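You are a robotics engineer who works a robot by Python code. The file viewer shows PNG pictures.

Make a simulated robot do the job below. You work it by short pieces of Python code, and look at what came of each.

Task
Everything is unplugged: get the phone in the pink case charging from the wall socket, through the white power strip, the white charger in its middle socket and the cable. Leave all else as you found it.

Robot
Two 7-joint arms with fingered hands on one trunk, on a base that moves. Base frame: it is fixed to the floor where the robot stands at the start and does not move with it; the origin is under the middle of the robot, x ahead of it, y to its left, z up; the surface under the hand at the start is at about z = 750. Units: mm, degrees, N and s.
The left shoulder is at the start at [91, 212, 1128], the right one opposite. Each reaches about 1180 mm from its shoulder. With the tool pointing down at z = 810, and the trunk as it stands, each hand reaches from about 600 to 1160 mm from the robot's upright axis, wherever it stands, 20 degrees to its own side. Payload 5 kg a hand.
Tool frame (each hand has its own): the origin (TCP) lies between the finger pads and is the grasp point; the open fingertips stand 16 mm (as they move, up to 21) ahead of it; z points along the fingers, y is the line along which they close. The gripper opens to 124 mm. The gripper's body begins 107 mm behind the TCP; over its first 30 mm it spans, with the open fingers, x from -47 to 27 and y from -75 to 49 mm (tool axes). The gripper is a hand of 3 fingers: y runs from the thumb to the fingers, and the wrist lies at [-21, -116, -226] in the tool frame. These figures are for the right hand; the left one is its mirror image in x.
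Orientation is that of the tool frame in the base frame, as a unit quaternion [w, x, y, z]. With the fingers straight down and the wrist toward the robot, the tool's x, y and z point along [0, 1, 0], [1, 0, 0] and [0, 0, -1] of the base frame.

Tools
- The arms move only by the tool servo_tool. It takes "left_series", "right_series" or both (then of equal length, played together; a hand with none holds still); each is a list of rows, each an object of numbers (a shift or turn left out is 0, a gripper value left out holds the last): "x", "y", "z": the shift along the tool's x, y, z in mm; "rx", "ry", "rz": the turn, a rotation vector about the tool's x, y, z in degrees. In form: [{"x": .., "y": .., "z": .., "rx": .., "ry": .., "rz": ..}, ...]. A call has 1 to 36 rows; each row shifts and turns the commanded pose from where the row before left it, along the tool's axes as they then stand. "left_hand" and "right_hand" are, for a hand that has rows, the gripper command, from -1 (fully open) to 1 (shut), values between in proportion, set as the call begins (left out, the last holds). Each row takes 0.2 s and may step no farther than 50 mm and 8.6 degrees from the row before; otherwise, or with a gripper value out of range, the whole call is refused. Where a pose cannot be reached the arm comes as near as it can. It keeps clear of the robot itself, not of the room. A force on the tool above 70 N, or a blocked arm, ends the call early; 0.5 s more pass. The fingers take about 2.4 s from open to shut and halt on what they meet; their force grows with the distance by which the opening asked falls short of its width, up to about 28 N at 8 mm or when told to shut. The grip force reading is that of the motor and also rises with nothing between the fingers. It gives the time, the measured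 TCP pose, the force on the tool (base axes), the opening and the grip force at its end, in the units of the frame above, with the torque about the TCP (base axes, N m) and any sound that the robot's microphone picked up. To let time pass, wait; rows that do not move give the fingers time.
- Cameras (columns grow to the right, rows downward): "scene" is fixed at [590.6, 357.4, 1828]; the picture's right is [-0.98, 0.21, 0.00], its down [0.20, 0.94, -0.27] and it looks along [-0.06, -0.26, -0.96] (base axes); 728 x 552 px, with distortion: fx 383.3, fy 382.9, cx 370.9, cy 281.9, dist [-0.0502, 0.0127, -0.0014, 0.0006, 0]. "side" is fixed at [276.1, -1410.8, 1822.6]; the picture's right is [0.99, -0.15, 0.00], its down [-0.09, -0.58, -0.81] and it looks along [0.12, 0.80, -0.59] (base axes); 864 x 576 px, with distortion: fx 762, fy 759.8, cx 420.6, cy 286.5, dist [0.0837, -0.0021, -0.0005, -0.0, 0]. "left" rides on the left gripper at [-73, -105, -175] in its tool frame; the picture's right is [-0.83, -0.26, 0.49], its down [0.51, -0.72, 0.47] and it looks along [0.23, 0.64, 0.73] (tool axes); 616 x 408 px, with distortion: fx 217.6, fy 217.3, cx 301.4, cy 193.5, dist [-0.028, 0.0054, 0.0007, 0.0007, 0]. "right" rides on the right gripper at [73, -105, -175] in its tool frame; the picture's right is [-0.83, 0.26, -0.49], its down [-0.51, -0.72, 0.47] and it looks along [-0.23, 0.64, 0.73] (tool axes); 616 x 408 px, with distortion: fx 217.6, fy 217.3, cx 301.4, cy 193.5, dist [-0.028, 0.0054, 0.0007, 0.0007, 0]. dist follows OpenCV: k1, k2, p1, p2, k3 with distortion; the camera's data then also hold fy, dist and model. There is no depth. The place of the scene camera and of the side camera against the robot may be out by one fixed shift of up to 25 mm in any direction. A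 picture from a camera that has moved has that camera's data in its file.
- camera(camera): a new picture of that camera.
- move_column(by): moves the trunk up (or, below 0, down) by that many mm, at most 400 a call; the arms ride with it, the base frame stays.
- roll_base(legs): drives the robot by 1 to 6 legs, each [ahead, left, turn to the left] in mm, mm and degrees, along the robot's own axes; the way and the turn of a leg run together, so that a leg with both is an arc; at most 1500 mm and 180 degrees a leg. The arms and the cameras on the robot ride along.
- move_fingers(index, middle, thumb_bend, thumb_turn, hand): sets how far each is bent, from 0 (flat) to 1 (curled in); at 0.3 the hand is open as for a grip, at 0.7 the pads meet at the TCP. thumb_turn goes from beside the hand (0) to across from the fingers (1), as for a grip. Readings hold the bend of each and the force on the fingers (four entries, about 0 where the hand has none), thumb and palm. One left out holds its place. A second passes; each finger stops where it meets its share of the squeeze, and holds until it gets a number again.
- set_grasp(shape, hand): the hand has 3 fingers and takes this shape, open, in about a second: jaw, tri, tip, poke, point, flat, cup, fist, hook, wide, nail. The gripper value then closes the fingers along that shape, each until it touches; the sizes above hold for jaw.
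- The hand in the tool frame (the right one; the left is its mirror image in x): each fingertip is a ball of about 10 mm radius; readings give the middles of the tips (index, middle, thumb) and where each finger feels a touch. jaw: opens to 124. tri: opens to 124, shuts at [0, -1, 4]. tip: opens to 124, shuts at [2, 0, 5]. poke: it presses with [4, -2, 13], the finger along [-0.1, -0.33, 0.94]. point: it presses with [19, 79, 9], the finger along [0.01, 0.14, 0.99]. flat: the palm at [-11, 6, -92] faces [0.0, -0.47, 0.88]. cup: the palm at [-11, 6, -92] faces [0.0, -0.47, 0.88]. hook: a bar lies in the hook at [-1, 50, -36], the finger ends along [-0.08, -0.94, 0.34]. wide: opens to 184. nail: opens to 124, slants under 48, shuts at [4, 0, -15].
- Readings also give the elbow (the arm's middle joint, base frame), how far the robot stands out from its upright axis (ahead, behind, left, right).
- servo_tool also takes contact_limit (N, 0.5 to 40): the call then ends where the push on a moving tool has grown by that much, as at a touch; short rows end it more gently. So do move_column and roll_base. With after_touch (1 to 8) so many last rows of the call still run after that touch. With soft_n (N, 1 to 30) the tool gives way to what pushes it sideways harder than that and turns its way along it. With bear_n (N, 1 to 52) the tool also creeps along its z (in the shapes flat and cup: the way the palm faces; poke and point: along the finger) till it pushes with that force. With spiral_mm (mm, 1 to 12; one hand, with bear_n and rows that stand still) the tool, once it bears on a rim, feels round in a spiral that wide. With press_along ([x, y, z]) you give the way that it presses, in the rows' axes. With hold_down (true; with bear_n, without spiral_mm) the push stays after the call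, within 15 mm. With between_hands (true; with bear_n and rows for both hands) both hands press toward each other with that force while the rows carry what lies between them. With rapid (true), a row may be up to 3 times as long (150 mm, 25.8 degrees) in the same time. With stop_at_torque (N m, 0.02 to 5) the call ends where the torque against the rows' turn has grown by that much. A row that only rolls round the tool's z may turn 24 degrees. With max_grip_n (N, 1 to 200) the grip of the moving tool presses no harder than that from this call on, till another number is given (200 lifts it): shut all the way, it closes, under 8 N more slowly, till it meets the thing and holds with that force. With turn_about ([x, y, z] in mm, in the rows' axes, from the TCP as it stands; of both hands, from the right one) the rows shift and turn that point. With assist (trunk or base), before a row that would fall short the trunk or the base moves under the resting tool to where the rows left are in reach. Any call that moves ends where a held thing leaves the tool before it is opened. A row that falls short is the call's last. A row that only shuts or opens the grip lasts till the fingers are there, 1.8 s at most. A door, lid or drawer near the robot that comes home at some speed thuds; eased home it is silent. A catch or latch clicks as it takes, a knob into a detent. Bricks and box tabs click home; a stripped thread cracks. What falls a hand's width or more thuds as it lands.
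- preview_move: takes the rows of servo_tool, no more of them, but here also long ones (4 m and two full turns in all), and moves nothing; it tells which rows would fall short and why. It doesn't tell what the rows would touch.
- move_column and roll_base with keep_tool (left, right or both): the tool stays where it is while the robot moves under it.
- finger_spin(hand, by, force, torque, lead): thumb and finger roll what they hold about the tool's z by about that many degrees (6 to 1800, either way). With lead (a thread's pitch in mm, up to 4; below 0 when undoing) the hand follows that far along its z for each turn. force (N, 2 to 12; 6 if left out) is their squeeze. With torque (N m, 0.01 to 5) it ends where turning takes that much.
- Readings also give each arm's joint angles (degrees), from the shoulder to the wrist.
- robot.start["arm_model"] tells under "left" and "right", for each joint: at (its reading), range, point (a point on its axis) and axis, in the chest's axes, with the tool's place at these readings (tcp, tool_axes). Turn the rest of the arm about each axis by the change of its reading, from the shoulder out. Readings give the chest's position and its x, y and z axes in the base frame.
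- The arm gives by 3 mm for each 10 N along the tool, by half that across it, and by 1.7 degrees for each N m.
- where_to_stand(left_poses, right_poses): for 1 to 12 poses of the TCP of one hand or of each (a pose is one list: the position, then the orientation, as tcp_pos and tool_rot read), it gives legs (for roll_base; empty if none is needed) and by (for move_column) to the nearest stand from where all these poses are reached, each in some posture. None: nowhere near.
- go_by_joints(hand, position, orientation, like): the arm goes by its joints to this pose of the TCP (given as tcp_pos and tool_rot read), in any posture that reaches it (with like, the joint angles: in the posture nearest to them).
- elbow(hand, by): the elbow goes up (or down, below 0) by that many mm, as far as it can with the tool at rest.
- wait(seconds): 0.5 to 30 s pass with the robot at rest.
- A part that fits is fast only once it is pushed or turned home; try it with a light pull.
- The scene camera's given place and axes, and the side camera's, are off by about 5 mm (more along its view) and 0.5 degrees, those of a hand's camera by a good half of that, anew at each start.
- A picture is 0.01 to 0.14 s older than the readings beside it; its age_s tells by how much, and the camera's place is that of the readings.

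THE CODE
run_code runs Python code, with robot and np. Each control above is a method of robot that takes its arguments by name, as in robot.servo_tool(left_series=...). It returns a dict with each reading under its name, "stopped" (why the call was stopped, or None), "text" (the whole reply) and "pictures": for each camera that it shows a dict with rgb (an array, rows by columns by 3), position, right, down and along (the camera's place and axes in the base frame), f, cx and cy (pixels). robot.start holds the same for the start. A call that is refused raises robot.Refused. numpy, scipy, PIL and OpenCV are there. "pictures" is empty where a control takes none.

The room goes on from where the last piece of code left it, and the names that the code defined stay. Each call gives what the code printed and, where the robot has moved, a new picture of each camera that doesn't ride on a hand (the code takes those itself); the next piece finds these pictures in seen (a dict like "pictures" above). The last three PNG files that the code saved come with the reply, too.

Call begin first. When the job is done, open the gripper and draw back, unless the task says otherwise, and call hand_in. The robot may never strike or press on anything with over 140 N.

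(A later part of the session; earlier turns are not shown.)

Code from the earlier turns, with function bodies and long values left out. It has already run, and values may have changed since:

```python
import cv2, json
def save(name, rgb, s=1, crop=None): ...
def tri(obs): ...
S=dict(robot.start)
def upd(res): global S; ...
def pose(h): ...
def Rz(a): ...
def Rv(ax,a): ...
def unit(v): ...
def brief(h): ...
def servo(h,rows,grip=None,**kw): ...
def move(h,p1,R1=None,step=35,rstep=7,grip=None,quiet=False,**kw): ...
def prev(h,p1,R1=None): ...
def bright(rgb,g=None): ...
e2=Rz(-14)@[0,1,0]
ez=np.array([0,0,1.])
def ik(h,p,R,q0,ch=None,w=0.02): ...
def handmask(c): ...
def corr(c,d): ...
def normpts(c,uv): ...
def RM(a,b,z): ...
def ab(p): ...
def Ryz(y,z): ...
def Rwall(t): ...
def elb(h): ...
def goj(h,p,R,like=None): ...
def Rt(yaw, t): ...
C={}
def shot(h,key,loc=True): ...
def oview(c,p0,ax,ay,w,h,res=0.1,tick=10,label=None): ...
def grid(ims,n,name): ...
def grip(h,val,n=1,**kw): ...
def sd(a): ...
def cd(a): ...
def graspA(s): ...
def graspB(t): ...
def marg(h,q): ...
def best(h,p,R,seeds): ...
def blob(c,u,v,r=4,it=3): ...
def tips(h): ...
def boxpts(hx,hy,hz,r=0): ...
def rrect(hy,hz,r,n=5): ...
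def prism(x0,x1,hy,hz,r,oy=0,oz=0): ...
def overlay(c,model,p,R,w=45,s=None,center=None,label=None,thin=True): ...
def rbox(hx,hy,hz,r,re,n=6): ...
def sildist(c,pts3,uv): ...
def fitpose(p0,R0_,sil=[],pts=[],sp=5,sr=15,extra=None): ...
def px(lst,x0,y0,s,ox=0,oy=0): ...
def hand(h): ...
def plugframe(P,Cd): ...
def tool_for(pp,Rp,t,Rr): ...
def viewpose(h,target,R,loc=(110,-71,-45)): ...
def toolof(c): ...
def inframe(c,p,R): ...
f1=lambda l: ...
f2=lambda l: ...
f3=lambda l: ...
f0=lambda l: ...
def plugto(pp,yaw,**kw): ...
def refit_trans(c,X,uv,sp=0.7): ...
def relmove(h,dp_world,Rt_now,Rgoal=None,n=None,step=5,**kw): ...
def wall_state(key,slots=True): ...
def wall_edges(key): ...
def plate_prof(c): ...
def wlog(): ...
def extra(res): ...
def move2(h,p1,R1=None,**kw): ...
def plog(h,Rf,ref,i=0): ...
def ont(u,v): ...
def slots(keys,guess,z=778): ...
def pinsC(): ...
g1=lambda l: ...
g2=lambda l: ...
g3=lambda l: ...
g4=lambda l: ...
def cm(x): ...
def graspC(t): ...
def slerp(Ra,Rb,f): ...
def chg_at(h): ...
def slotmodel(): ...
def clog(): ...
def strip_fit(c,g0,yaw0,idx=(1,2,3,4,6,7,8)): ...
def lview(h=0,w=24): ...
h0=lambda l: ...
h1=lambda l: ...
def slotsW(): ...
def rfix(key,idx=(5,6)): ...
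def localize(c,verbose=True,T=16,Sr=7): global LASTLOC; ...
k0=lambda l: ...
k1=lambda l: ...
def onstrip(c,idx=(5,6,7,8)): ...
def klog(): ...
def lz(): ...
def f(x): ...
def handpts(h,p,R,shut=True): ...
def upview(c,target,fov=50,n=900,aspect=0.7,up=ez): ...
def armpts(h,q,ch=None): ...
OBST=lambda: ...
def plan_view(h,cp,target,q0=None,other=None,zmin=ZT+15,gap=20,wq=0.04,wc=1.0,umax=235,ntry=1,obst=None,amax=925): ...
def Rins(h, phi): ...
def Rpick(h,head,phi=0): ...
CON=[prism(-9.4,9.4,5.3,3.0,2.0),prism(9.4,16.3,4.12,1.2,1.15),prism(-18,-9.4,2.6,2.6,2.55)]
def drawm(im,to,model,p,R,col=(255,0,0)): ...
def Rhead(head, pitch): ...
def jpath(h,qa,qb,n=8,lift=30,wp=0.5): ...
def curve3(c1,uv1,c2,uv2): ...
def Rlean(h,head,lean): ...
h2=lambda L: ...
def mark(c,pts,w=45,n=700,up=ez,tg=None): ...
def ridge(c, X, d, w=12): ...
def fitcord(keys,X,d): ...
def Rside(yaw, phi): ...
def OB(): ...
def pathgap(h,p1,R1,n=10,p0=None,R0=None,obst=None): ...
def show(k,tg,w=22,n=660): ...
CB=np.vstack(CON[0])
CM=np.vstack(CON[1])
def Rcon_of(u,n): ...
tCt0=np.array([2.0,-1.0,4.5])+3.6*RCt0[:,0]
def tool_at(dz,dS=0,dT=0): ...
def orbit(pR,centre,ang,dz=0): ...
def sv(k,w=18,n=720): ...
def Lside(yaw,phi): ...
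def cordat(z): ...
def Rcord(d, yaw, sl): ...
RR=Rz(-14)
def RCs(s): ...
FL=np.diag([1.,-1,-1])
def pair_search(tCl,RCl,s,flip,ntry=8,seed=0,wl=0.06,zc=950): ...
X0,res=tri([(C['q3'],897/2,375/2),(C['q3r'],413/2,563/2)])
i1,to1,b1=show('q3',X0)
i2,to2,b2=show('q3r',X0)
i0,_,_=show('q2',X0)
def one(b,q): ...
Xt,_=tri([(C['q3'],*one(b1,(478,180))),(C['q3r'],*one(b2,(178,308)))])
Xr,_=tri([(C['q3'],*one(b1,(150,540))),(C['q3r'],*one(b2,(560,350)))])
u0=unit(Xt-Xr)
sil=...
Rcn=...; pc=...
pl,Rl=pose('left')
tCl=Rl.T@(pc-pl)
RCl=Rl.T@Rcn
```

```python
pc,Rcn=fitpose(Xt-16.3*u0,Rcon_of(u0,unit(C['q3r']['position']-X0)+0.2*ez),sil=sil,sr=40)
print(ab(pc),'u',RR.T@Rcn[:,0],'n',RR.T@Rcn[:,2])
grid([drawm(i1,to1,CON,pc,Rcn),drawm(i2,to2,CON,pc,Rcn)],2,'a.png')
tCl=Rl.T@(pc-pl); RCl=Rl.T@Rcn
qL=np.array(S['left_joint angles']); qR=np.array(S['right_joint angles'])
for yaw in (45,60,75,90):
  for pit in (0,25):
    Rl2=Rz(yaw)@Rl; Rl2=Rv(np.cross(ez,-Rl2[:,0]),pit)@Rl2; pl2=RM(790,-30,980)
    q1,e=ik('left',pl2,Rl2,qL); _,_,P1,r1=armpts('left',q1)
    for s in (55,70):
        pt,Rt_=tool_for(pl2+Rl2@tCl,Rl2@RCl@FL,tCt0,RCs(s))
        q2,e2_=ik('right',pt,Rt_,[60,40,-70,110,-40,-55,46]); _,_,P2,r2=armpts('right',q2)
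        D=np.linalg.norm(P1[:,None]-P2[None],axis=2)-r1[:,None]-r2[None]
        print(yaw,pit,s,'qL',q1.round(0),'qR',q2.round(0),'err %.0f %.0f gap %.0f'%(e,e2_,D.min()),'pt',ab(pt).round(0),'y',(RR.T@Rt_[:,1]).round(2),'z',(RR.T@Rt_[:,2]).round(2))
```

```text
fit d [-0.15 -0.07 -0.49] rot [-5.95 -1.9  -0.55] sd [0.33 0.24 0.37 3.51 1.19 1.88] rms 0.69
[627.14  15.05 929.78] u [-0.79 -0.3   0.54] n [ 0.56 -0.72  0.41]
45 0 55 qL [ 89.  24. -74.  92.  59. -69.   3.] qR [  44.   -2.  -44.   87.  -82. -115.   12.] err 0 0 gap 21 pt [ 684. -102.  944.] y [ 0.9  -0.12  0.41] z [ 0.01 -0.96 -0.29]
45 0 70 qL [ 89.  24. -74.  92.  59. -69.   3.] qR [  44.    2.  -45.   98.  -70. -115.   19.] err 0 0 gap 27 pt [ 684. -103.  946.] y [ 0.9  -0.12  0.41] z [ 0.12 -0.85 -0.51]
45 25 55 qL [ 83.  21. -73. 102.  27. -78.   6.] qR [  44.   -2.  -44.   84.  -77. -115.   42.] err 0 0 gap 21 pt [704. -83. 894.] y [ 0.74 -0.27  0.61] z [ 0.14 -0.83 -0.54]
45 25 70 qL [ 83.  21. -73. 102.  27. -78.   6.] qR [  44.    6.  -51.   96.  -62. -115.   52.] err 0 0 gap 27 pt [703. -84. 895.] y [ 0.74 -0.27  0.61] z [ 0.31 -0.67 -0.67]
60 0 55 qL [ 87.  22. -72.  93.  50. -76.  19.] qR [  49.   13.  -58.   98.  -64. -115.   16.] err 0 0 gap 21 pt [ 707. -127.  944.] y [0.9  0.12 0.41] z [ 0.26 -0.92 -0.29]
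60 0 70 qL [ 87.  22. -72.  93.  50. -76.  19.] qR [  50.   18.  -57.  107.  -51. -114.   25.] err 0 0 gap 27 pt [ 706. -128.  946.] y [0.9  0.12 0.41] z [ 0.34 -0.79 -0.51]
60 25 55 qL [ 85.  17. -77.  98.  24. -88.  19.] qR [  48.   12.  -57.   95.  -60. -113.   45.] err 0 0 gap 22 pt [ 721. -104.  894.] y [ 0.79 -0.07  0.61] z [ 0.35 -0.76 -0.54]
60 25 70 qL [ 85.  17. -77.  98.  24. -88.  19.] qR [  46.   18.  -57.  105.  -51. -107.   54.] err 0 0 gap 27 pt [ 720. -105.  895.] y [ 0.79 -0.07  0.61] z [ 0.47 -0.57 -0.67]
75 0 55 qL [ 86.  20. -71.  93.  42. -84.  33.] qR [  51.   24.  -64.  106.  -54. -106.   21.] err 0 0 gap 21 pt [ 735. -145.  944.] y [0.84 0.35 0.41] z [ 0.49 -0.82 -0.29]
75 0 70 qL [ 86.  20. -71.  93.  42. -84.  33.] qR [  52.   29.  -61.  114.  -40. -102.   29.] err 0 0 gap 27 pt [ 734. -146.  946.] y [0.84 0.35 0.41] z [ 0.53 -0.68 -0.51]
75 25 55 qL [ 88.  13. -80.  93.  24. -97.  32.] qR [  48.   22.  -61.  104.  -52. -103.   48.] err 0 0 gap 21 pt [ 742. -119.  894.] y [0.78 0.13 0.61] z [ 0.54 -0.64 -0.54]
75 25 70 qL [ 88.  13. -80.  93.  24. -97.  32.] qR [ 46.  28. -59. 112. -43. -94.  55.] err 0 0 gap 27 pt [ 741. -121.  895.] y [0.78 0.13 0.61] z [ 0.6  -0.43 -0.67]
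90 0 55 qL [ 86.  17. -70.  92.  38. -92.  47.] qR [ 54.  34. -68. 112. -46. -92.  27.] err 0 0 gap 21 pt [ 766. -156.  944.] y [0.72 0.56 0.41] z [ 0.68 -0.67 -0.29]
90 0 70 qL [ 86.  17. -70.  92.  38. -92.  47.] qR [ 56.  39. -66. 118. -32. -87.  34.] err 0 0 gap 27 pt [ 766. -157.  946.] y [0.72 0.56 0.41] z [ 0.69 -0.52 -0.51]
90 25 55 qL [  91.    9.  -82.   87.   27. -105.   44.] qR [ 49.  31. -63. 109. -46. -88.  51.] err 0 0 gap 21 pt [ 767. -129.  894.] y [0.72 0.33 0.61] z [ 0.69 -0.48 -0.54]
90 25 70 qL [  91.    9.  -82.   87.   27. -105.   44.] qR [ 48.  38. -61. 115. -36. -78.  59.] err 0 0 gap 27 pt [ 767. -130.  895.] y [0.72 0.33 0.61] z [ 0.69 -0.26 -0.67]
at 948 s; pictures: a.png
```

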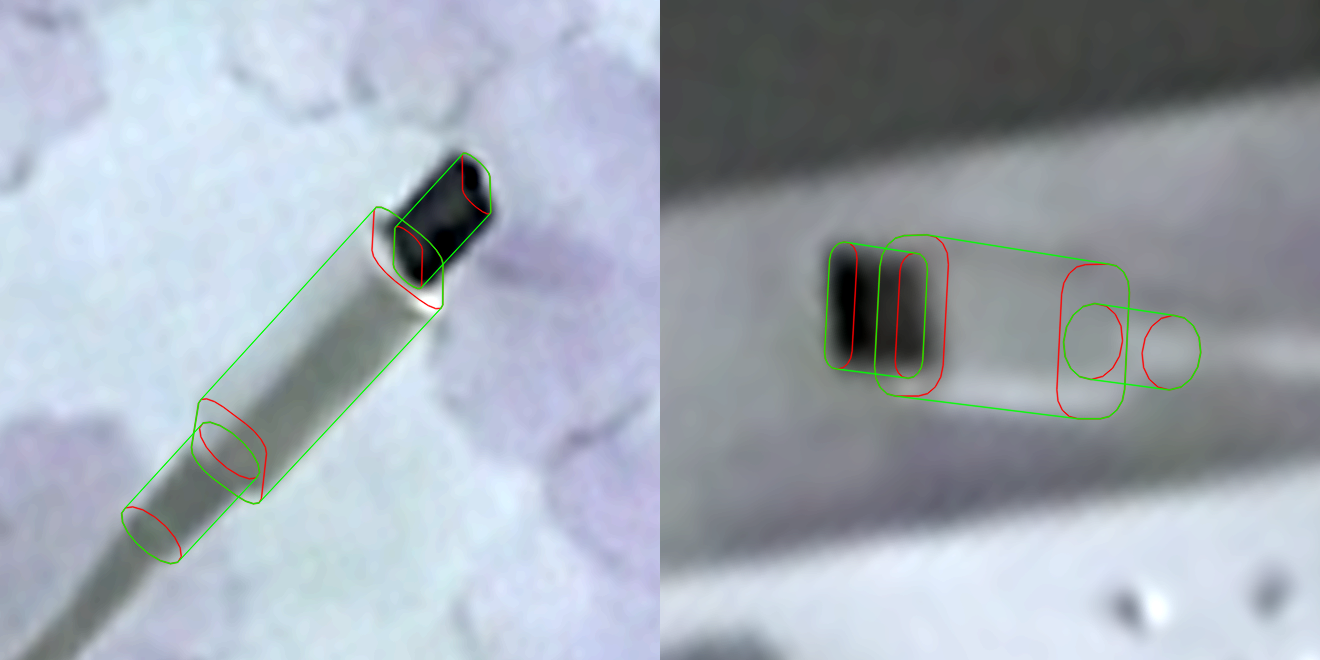

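```python
Rl2=Rz(90)@Rl; Rl2=Rv(np.cross(ez,-Rl2[:,0]),15)@Rl2; pl2=RM(770,10,985)
print(ik('left',pl2,Rl2,qL))
pt,Rt_=tool_for(pl2+Rl2@tCl,Rl2@RCl@FL,tCt0,RCs(65)); print(ab(pt),ik('right',pt,Rt_,[60,40,-70,110,-40,-55,46]))
pso=RM(700,-220,1000); print(ik('right',pso,Rt_,[60,40,-70,110,-40,-55,46]))
pathgap('right',pso,Rt_); prev('right',pso,Rt_)
```

```text
(array([  87.58,   17.42,  -75.24,   94.77,   30.71, -100.94,   43.98]), np.float64(0.011636852144648904))
[ 746.33 -102.84  918.44] (array([ 50.86,  32.04, -64.28, 114.49, -39.92, -87.84,  43.41]), np.float64(0.0033248248415970448))
(array([ 47.03,  47.66, -57.94, 133.48, -33.65, -90.7 ,  40.77]), np.float64(0.02549589227834674))
path gap 96 zmin 967 amax 722 rot 100
every row is in reach
right fingertips at the last pose, as now bent (base frame): [[654.0, -377.0, 1014.0], [589.0, -359.0, 1038.0], [603.0, -393.0, 980.0]]
at 948 s; pictures: scene, side
```

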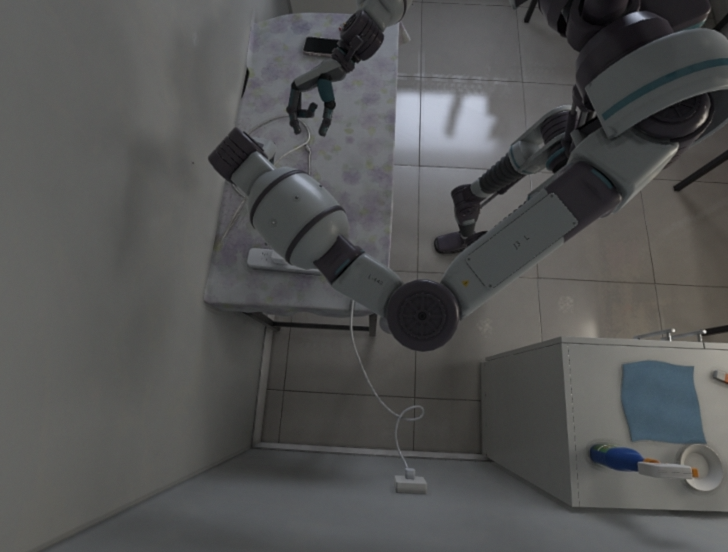

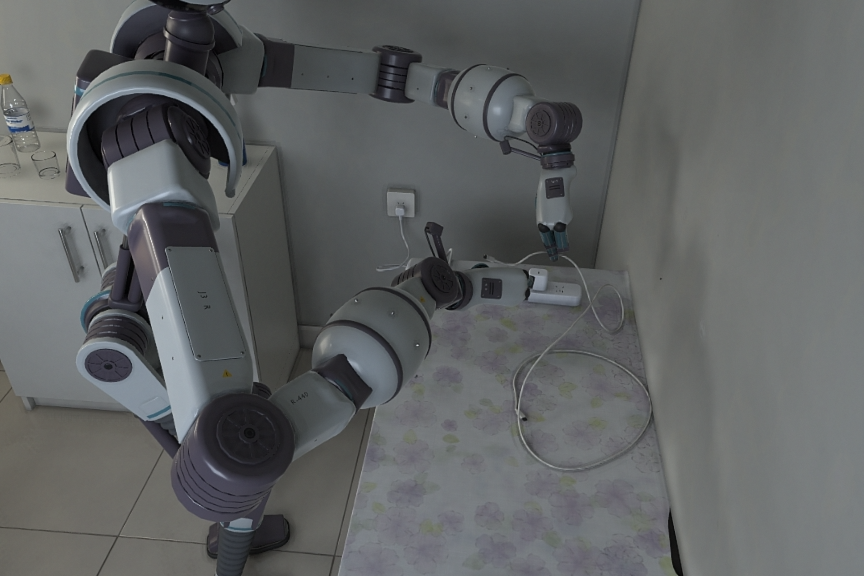

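```python
move('right',pso,Rt_)
g=pathgap('left',pl2,Rl2)
if g>20:
    move('left',pl2,Rl2,rstep=4); robot.wait(seconds=8)
c=shot('left','q4',loc=False); cr=shot('right','q4r',loc=False)
save('a.png',bright(c['rgb']),2); save('b.png',bright(cr['rgb']),2)
```

```text
right t 951.0 p [ 627.2 -382.1 1001.2] y [0.8  0.24 0.55] z [ 0.57 -0.59 -0.57] F [0.4, 0.1, 0.4] w 42.6 g 0.0 J [63.7, 52.5, -76.5, 133.7, -28.8, -96.8, 51.8] el [274.3, -718.6, 1092.0] stop None
   err [1.22 0.71 1.2 ] 0.46
path gap 26 zmin 946 amax 840 rot 91
left t 956.2 p [ 748.9 -176.9  985. ] y [ 0.97 -0.2  -0.12] z [-0.01  0.45 -0.89] F [-0.1, -1.4, -0.2] w 0.1 g 10.6 J [93.9, 18.5, -83.4, 95.0, 37.0, -97.2, 49.9] el [498.3, 182.3, 1197.1] stop None
   err [-0.65 -0.32  0.  ] 0.26
at 964 s; pictures: scene, side, a.png, b.png
```

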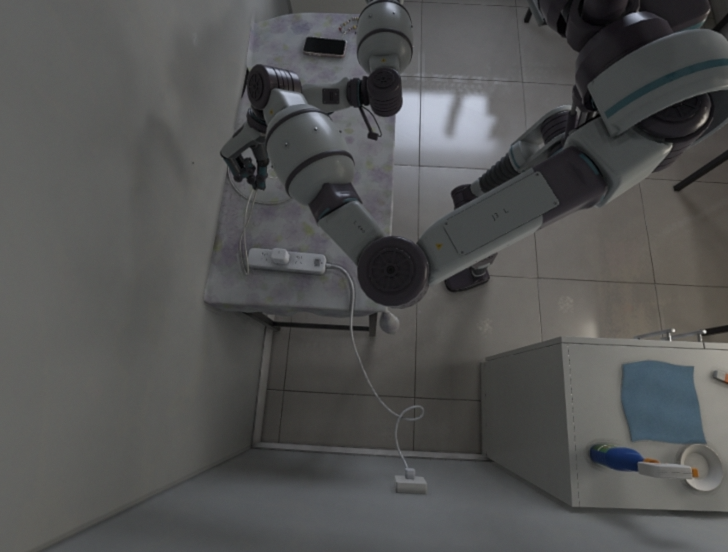

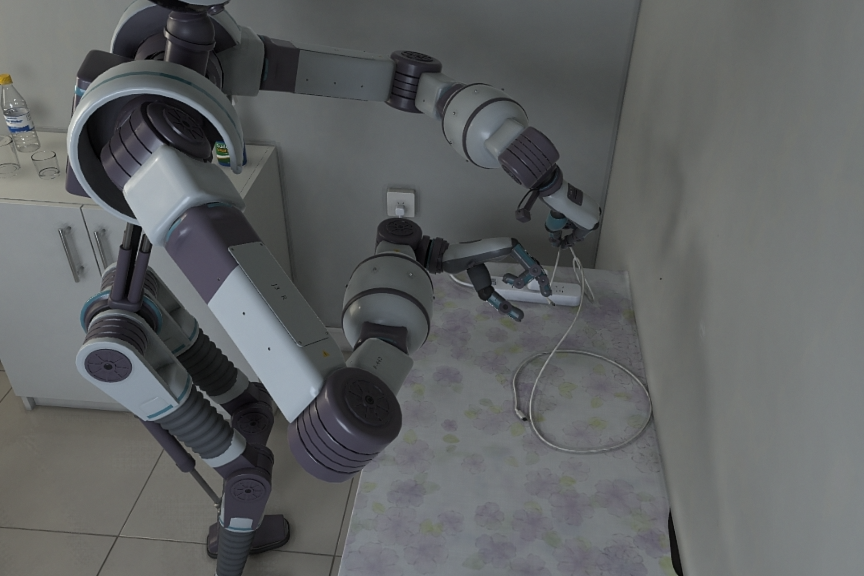

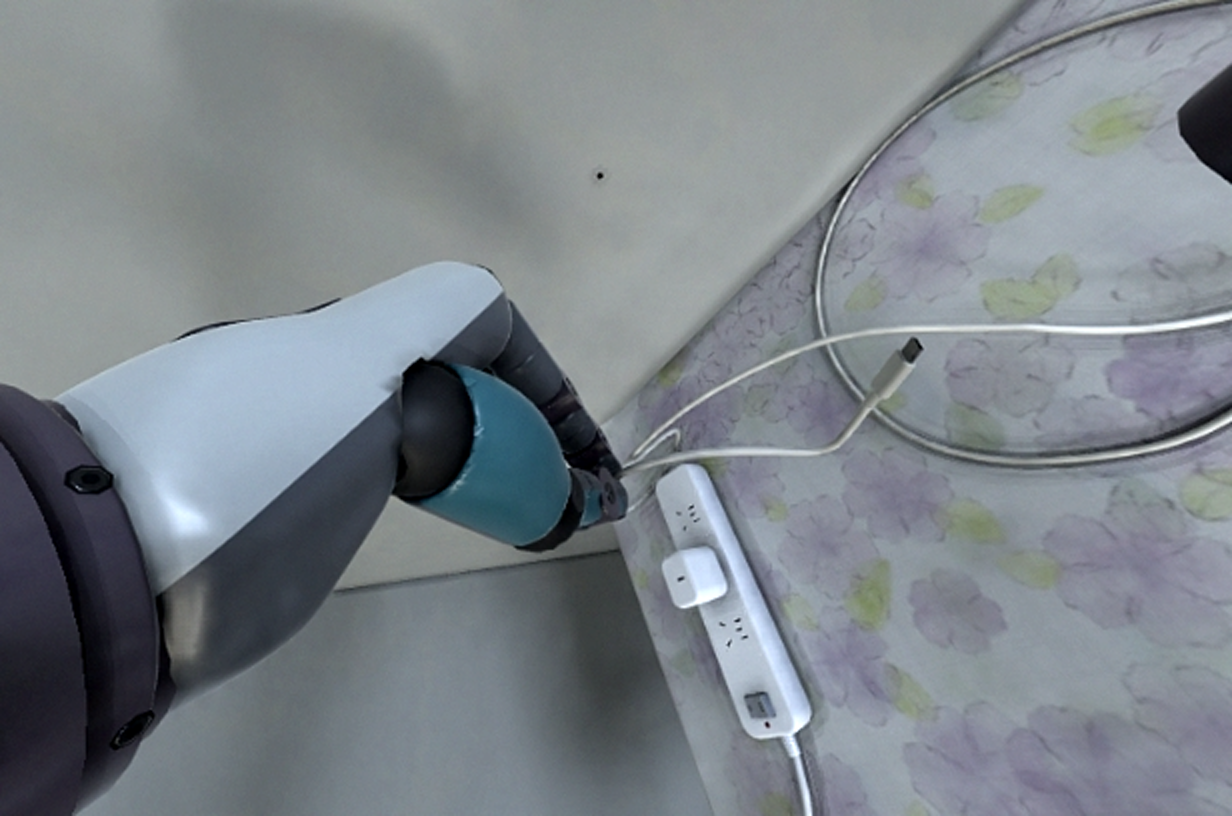

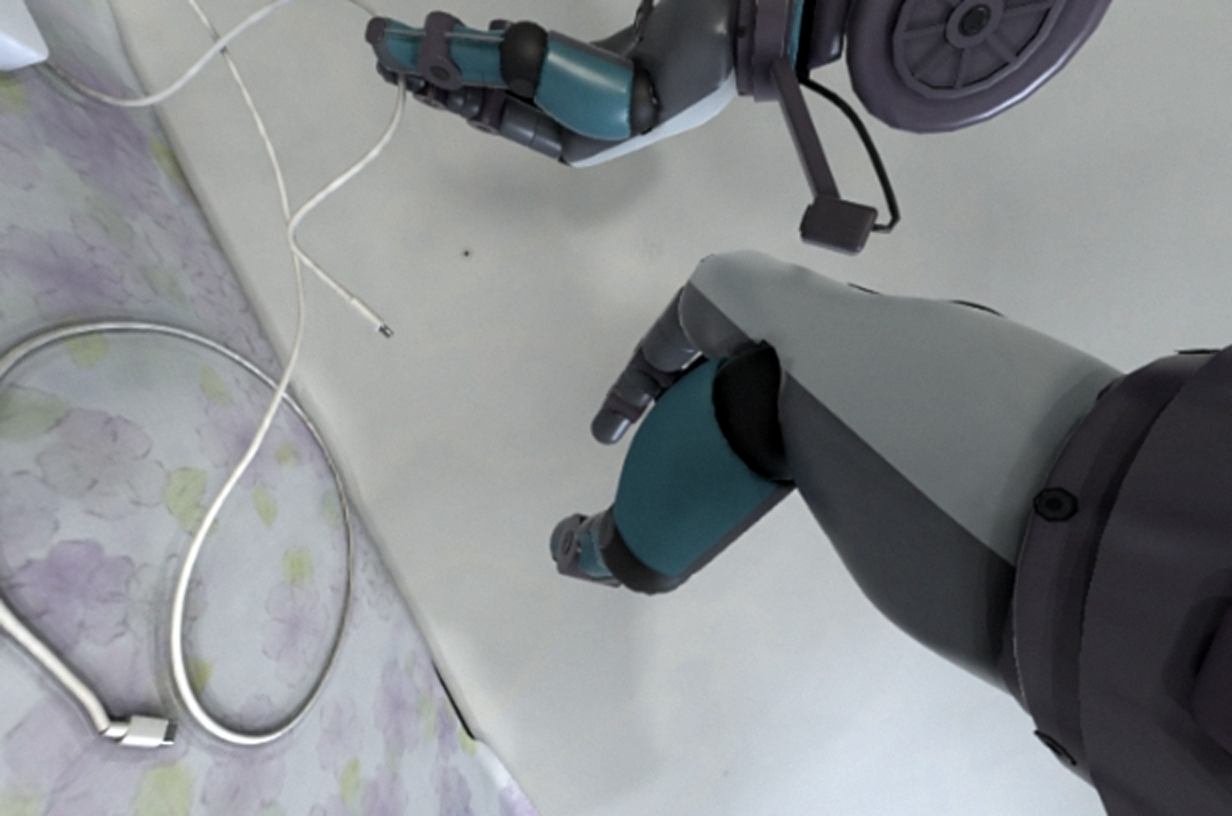

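```python
X0,res=tri([(C['q4'],898/2,370/2),(C['q4r'],367/2,312/2)]); print(ab(X0),res)
i1,to1,b1=show('q4',X0); i2,to2,b2=show('q4r',X0)
pl,Rl=pose('left'); pcp,Rcp=pl+Rl@tCl,Rl@RCl; print(ab(pcp),RR.T@Rcp)
grid([i1,i2,drawm(i1,to1,CON,X0,Rcp),drawm(i2,to2,CON,X0,Rcp)],2,'a.png')
```

```text
[ 748.72 -111.71  917.07] [1.44 1.44]
[ 749.77 -107.65  915.15] [[ 0.3   0.63  0.72]
 [-0.9  -0.07  0.43]
 [ 0.32 -0.77  0.54]]
at 964 s; pictures: a.png
```

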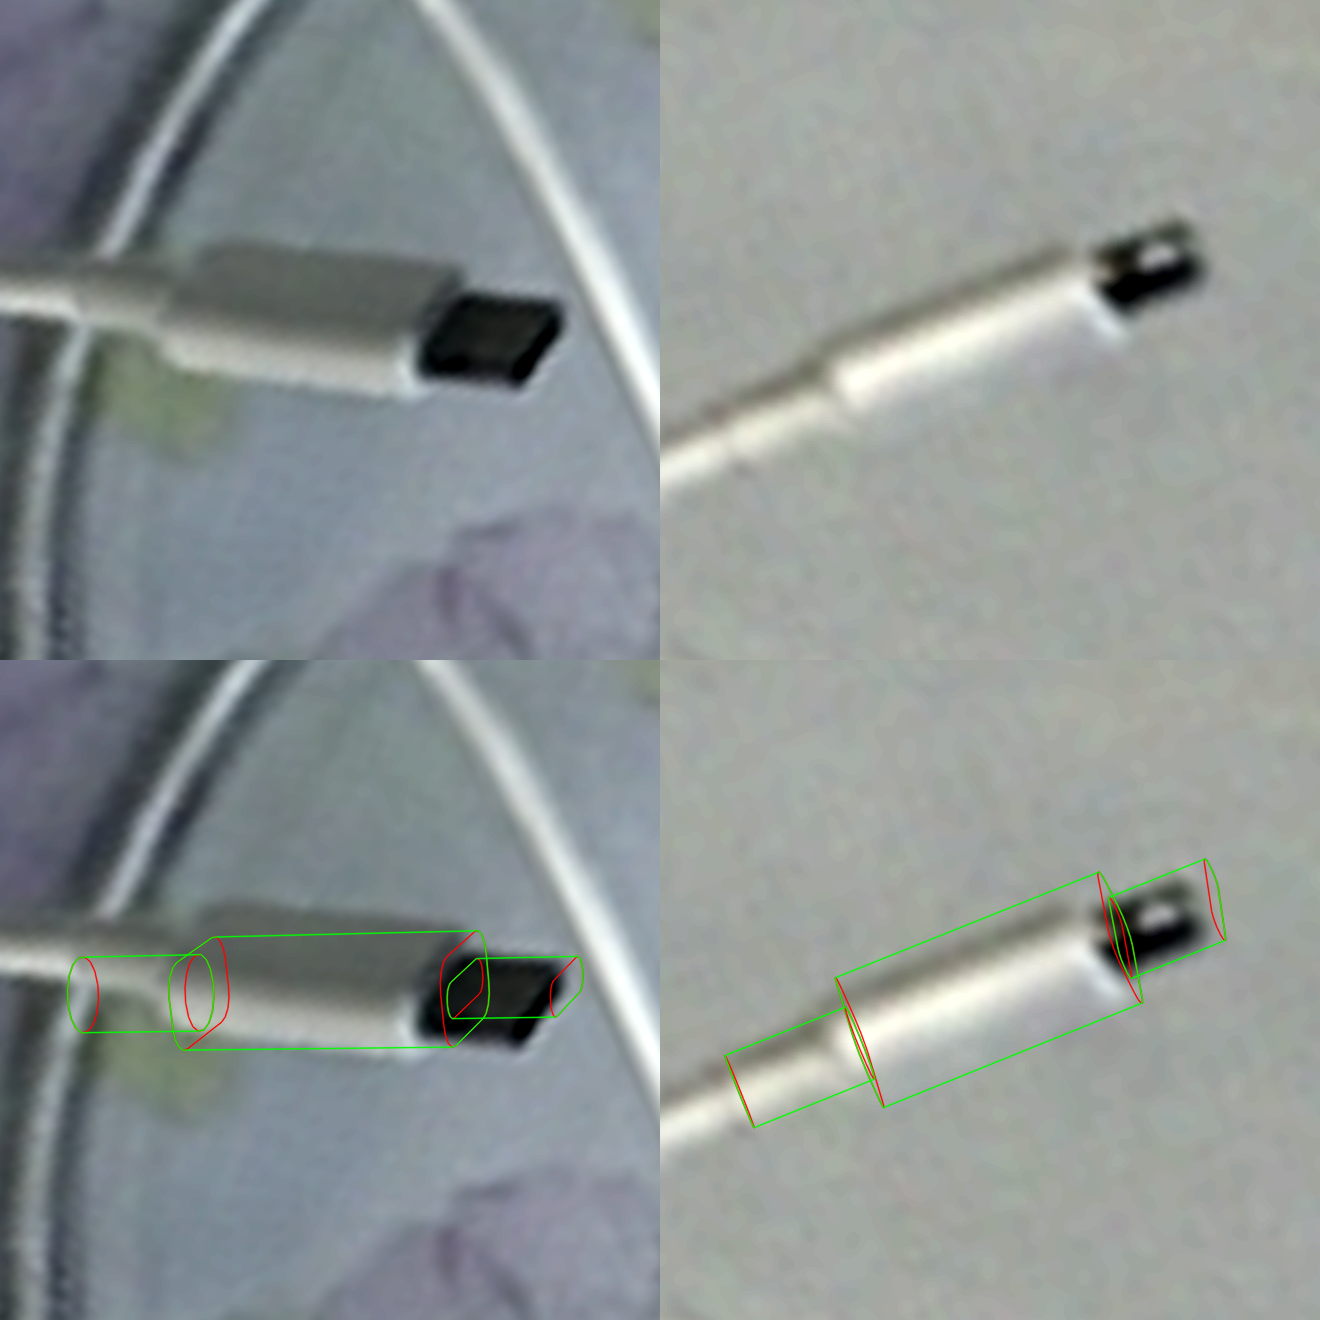

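```python
sil=[(C['q4'],CB,b1([(215,240),(330,252),(455,267),(180,365),(290,380),(410,396),(162,320)])),
     (C['q4'],CM,b1([(480,292),(555,299),(565,320),(520,385),(440,380)])),
     (C['q4r'],CB,b2([(170,345),(290,293),(405,243),(215,440),(340,395),(462,343)])),(C['q4r'],CM,b2([(450,243),(522,220),(548,270),(480,308)]))]
pc,Rcn=fitpose(X0,Rcp,sil=sil,sr=30); print(ab(pc),'u',RR.T@Rcn[:,0],'n',RR.T@Rcn[:,2])
grid([drawm(i1,to1,CON,pc,Rcn),drawm(i2,to2,CON,pc,Rcn)],2,'a.png')
qL=np.array(S['left_joint angles']); qR=np.array(S['right_joint angles']); _,_,P1,r1=armpts('left',qL)
for s in (45,55,65,75):
    pt,Rt_=tool_for(pc,Rcn@FL,tCt0,RCs(s)); q2,e=ik('right',pt,Rt_,qR); _,_,P2,r2=armpts('right',q2)
    D=np.linalg.norm(P1[:,None]-P2[None],axis=2)-r1[:,None]-r2[None]
    print(s,q2.round(0),'gap %.0f'%D.min(),np.unravel_index(D.argmin(),D.shape),'y',(RR.T@Rt_[:,1]).round(2),'z',(RR.T@Rt_[:,2]).round(2),'zmin',(P2[:,2]-r2).min().round(0))
```

```text
fit d [-1.19  1.71  0.56] rot [ 15.84   3.56 -10.85] sd [0.24 0.23 0.32 2.54 0.89 1.87] rms 0.48
[ 749.84 -110.51  915.66] u [ 0.12 -0.91  0.41] n [0.53 0.4  0.75]
45 [  65.   24.  -90.   93.  -61. -114.   51.] gap 33 (np.int64(3), np.int64(4)) y [0.53 0.4  0.75] z [ 0.68 -0.73 -0.08] zmin 784.0
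55 [  64.   28.  -88.  100.  -58. -108.   56.] gap 33 (np.int64(3), np.int64(4)) y [0.53 0.4  0.75] z [ 0.76 -0.62 -0.2 ] zmin 807.0
65 [  63.   33.  -87.  106.  -55. -101.   60.] gap 36 (np.int64(3), np.int64(4)) y [0.53 0.4  0.75] z [ 0.81 -0.5  -0.3 ] zmin 829.0
75 [ 62.  37. -85. 112. -51. -93.  66.] gap 41 (np.int64(3), np.int64(4)) y [0.53 0.4  0.75] z [ 0.84 -0.36 -0.4 ] zmin 852.0
at 964 s; pictures: a.png
```

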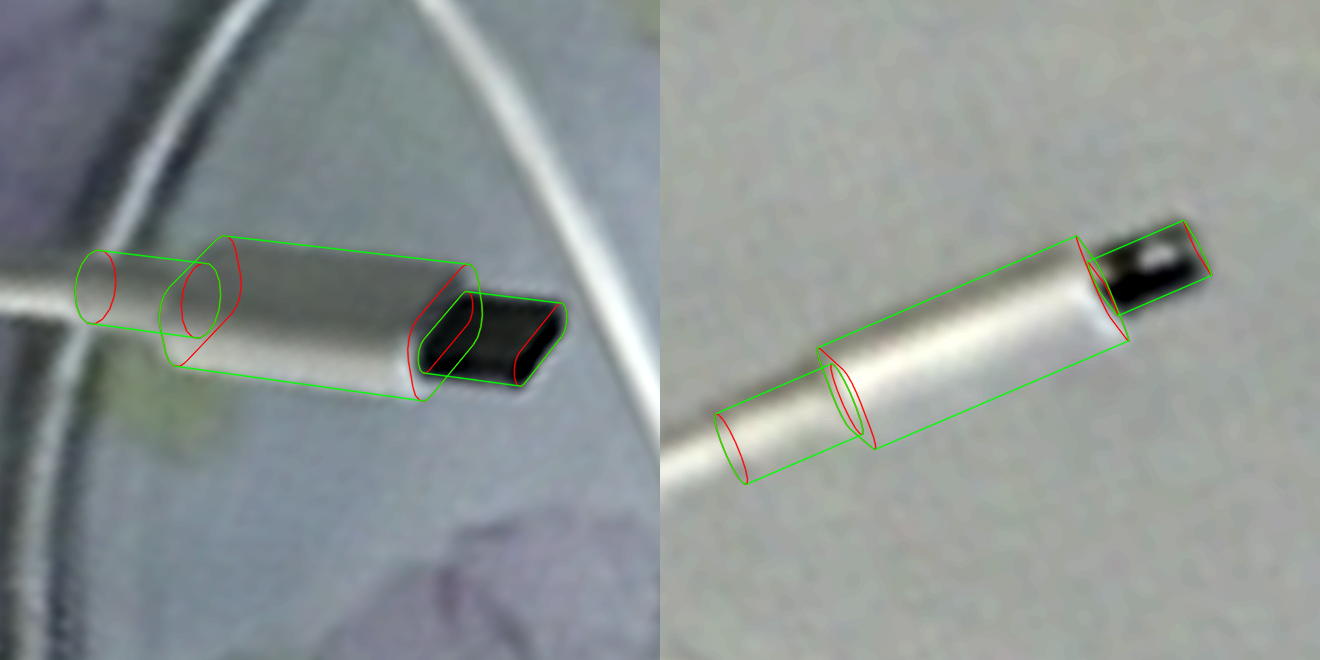

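```python
BM=np.array([1.76,-1,4.68]); SL=65; RCt=RCs(SL); tCt=BM+3.3*RCt[:,0]
pt,Rg=tool_for(pc,Rcn@FL,tCt,RCt); print('left pinch in right tool',Rg.T@(pl-pt))
pp=pt-Rg[:,2]*35
pm=pt-Rg[:,2]*70-40*e2
pathgap('right',pm,Rg); pathgap('right',pp,Rg,p0=pm,R0=Rg)
move('right',pm,Rg,grip=0.5,step=25); move('right',pp,Rg,step=20); robot.wait(seconds=1)
shot('left','q5',loc=False); shot('right','q5r',loc=False)
i1,to1,b1=show('q5',pc); i2,to2,b2=show('q5r',pc)
grid([i1,i2,drawm(i1,to1,CON,pc,Rcn),drawm(i2,to2,CON,pc,Rcn)],2,'a.png')
```

```text
left pinch in right tool [ 55.04 109.66 -58.65]
path gap 24 zmin 850 amax 723 rot 20
path gap 36 zmin 840 amax 739 rot 0
right t 965.9 p [ 641.6 -275.2  938.3] y [0.61 0.26 0.75] z [ 0.67 -0.68 -0.3 ] F [0.0, 0.0, 0.4] w 33.3 g 0.1 J [52.9, 32.9, -78.4, 114.2, -62.8, -99.9, 51.8] el [287.8, -590.1, 969.0] stop None
   err [ 0.19 -0.47 -0.51] 0.37
right t 966.9 p [ 674.  -260.2  929.7] y [0.61 0.27 0.75] z [ 0.67 -0.68 -0.3 ] F [-0.4, 0.0, 0.7] w 33.3 g 0.2 J [53.9, 30.1, -77.3, 109.0, -61.7, -97.0, 53.3] el [300.5, -570.6, 964.5] stop None
   err [-0.5  -0.54  1.53] 0.19
at 968 s; pictures: scene, side, a.png
```

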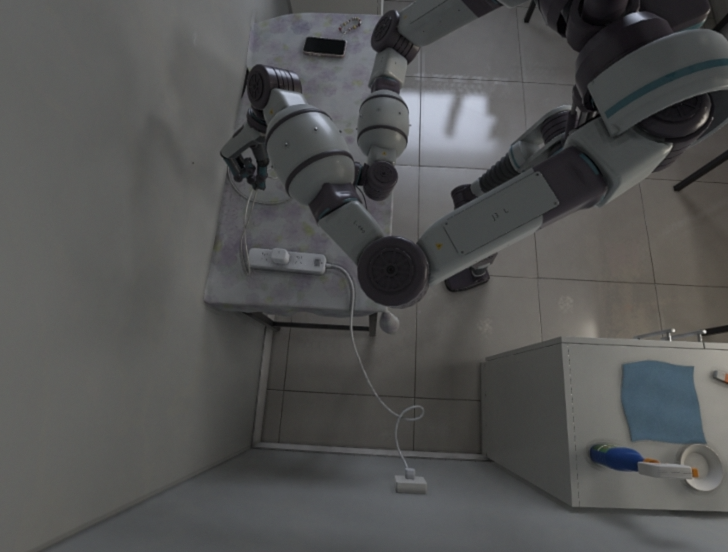

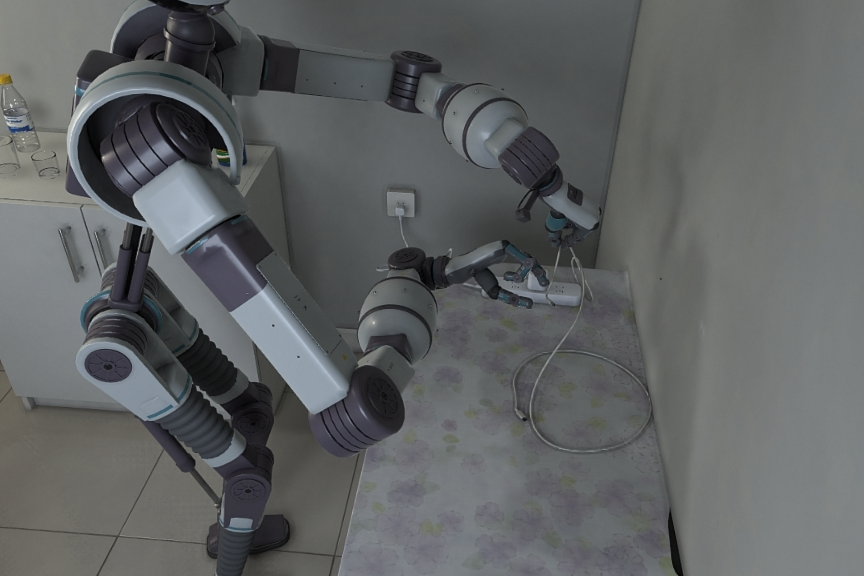

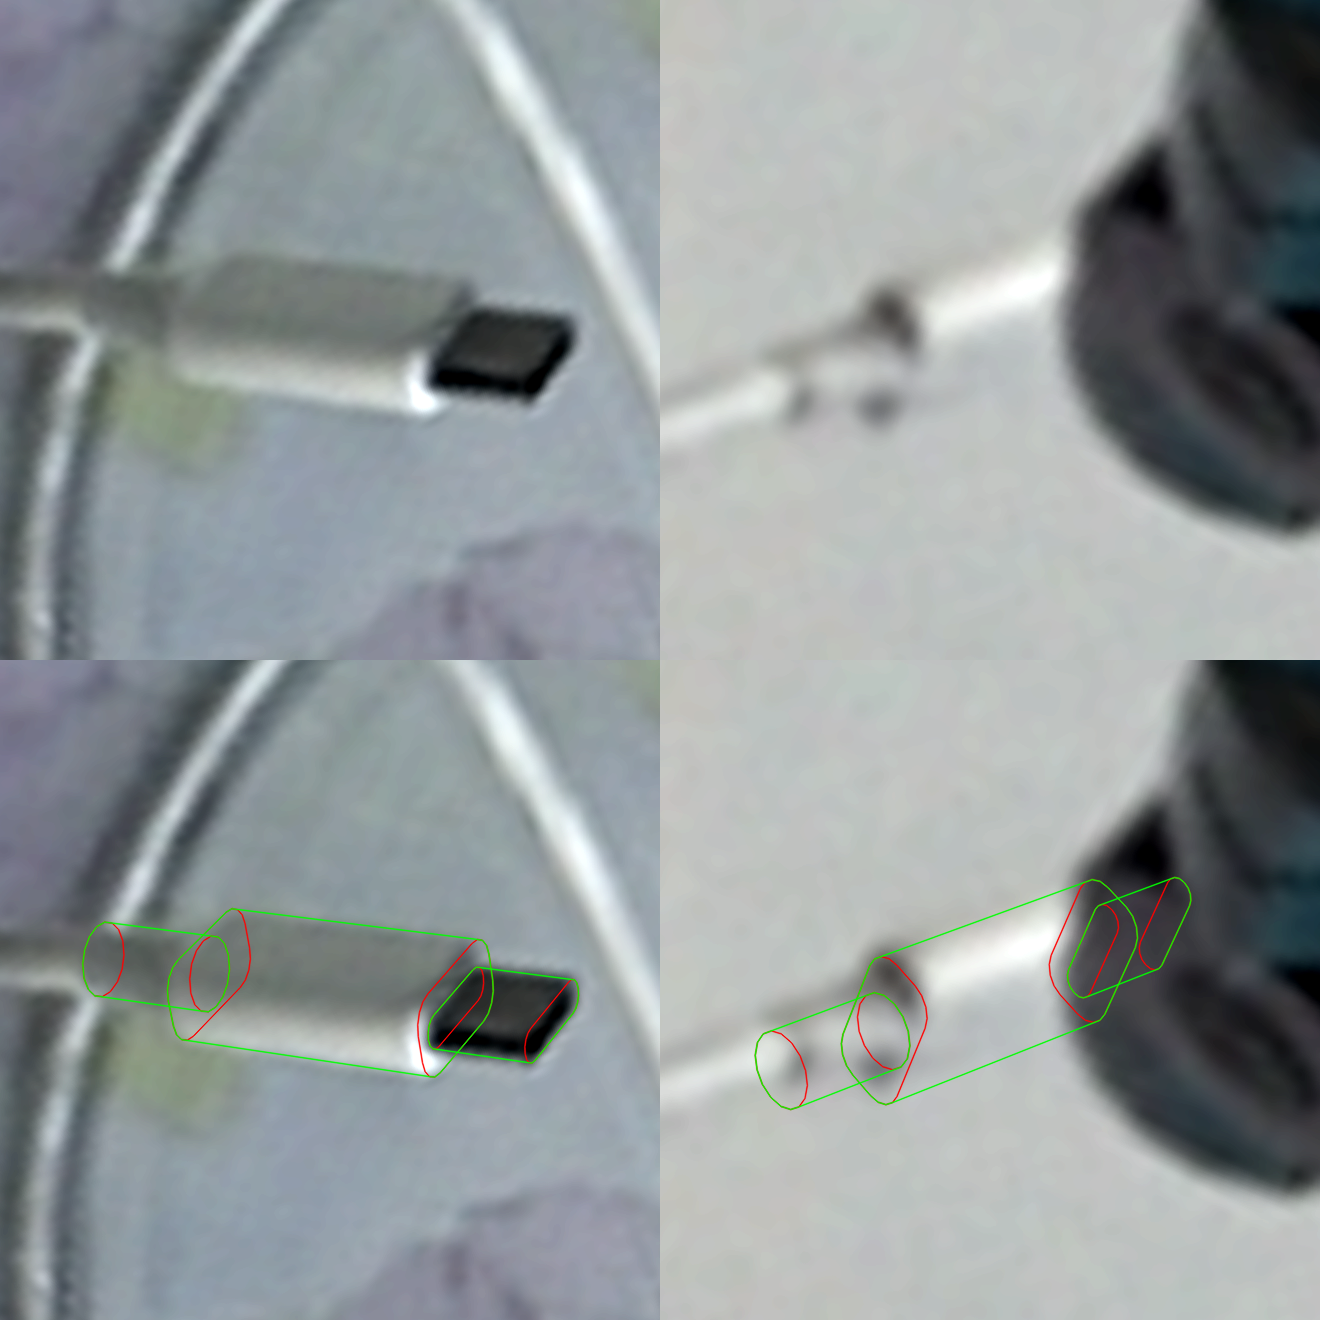

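```python
move('right',pt-Rg[:,2]*10,Rg,step=12); move('right',pt,Rg,step=4); robot.wait(seconds=0.8)
def balls(im,to,c,h,idx=(0,2),r=10,col=(255,255,0),pR=None):
    p,R=pose(h) if pR is None else pR; im=im.copy()
    for i in idx:
        X=p+R@np.array(S[h+'_fingertips'][i]); d=unit(X-c['position']); a=unit(np.cross(d,ez)); b=np.cross(d,a)
        t=np.linspace(0,2*np.pi,40)[:,None]; cv2.polylines(im,[np.round(to(X+r*(np.cos(t)*a+np.sin(t)*b))*8).astype(np.int32)],True,col,1,cv2.LINE_AA,3)
    return im
shot('left','q6',loc=False); shot('right','q6r',loc=False)
i1,to1,b1=show('q6',pc,w=36,n=800); i2,to2,b2=show('q6r',pc,w=36,n=800)
grid([balls(drawm(i1,to1,CON,pc,Rcn),to1,C['q6'],'right'),balls(drawm(i2,to2,CON,pc,Rcn),to2,C['q6r'],'right')],2,'a.png')
p,R=pose('right'); print(R.T@(pc-p),tCt,S['right_fingertips'])
```

```text
right t 969.3 p [ 690.1 -275.1  918.5] y [0.61 0.27 0.75] z [ 0.67 -0.67 -0.3 ] F [0.5, -0.8, 0.3] w 33.3 g 0.0 J [54.6, 31.2, -77.1, 106.9, -60.5, -95.3, 55.9] el [302.4, -579.7, 970.2] stop None
   err [-1.12  1.52 -2.07] 0.38
right t 970.2 p [ 699.8 -284.4  918.7] y [0.61 0.26 0.75] z [ 0.67 -0.68 -0.3 ] F [0.0, -0.9, 1.0] w 33.3 g 0.2 J [54.8, 31.6, -76.4, 106.2, -60.0, -94.7, 56.3] el [300.4, -581.2, 969.0] stop None
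   err [ 1.89 -0.99  1.17] 0.22
[-0.67 -2.75  4.5 ] [-1.23 -1.    6.07] [[1.6, 25.0, 5.2], [-13.0, -4.3, -57.4], [-0.3, -26.1, 2.4]]
at 971 s; pictures: scene, side, a.png
```

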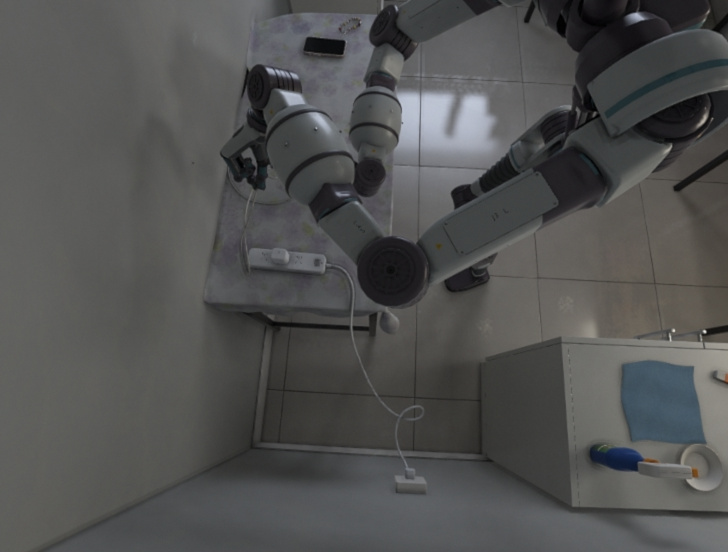

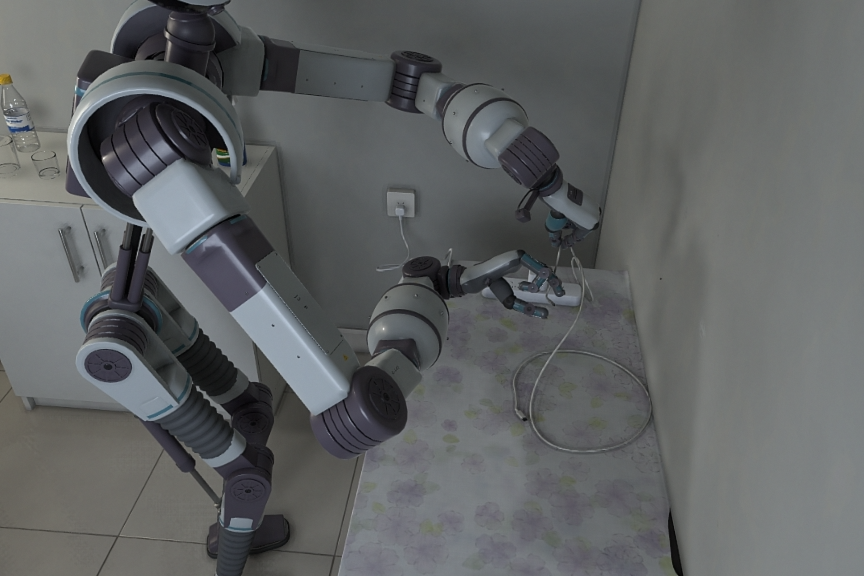

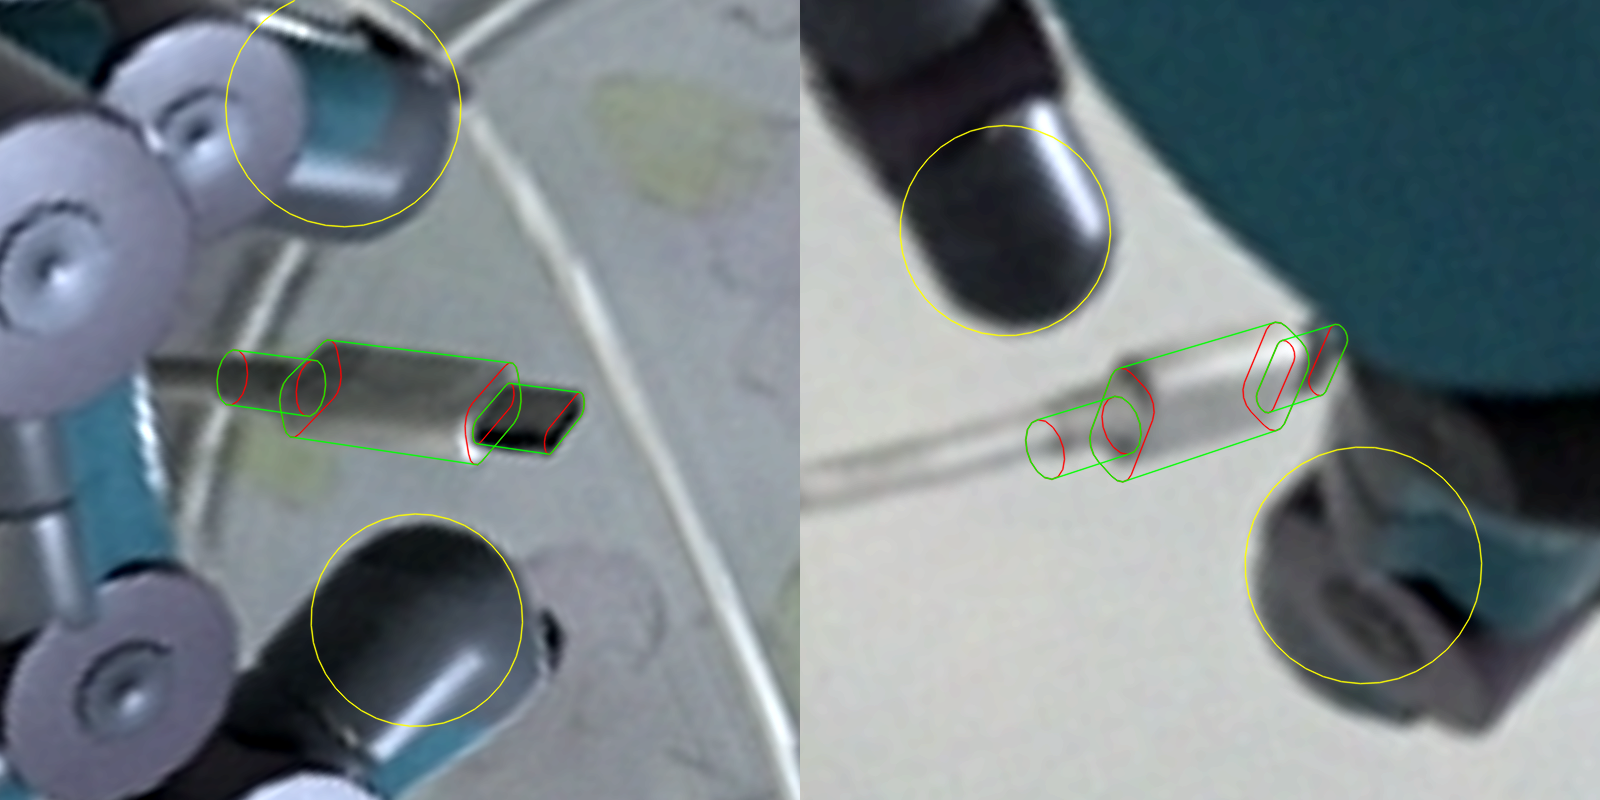

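```python
servo('right',[{'x':0.9,'y':-1.2,'z':-1.1},{'x':0.0}]); p,R=pose('right'); print(R.T@(pc-p))
grip('right',1.0,n=3,max_grip_n=7); upd(robot.wait(seconds=1.0)); brief('right'); print(S['right_fingertips'],S['right_finger forces']); print([l for l in S['text'].split('\n') if 'touch' in l])
shot('left','q7',loc=False); shot('right','q7r',loc=False)
i1,to1,b1=show('q7',pc,w=30,n=800); i2,to2,b2=show('q7r',pc,w=30,n=800)
grid([balls(drawm(i1,to1,CON,pc,Rcn),to1,C['q7'],'right'),balls(drawm(i2,to2,CON,pc,Rcn),to2,C['q7r'],'right')],2,'a.png')
```

```text
[-2.08 -1.26  6.29]
right t 975.0 p [ 698.4 -282.6  917.3] y [0.61 0.26 0.75] z [ 0.67 -0.68 -0.3 ] F [-0.2, 0.2, -0.5] w 0.7 g 7.8 J [54.7, 31.5, -76.5, 106.2, -60.1, -94.7, 56.4] el [301.6, -580.1, 969.5] stop None
[[4.1, 8.4, 5.1], [-12.7, -3.1, -71.0], [0.2, -11.8, 3.3]] [5.2, 0.0, 0.0, 0.0, 5.5, 0.0]
['right_touch: [[1.8, 1.5, 2.5], -, [-0.1, -2.9, 1.4]]']
at 975 s; pictures: scene, side, a.png
```

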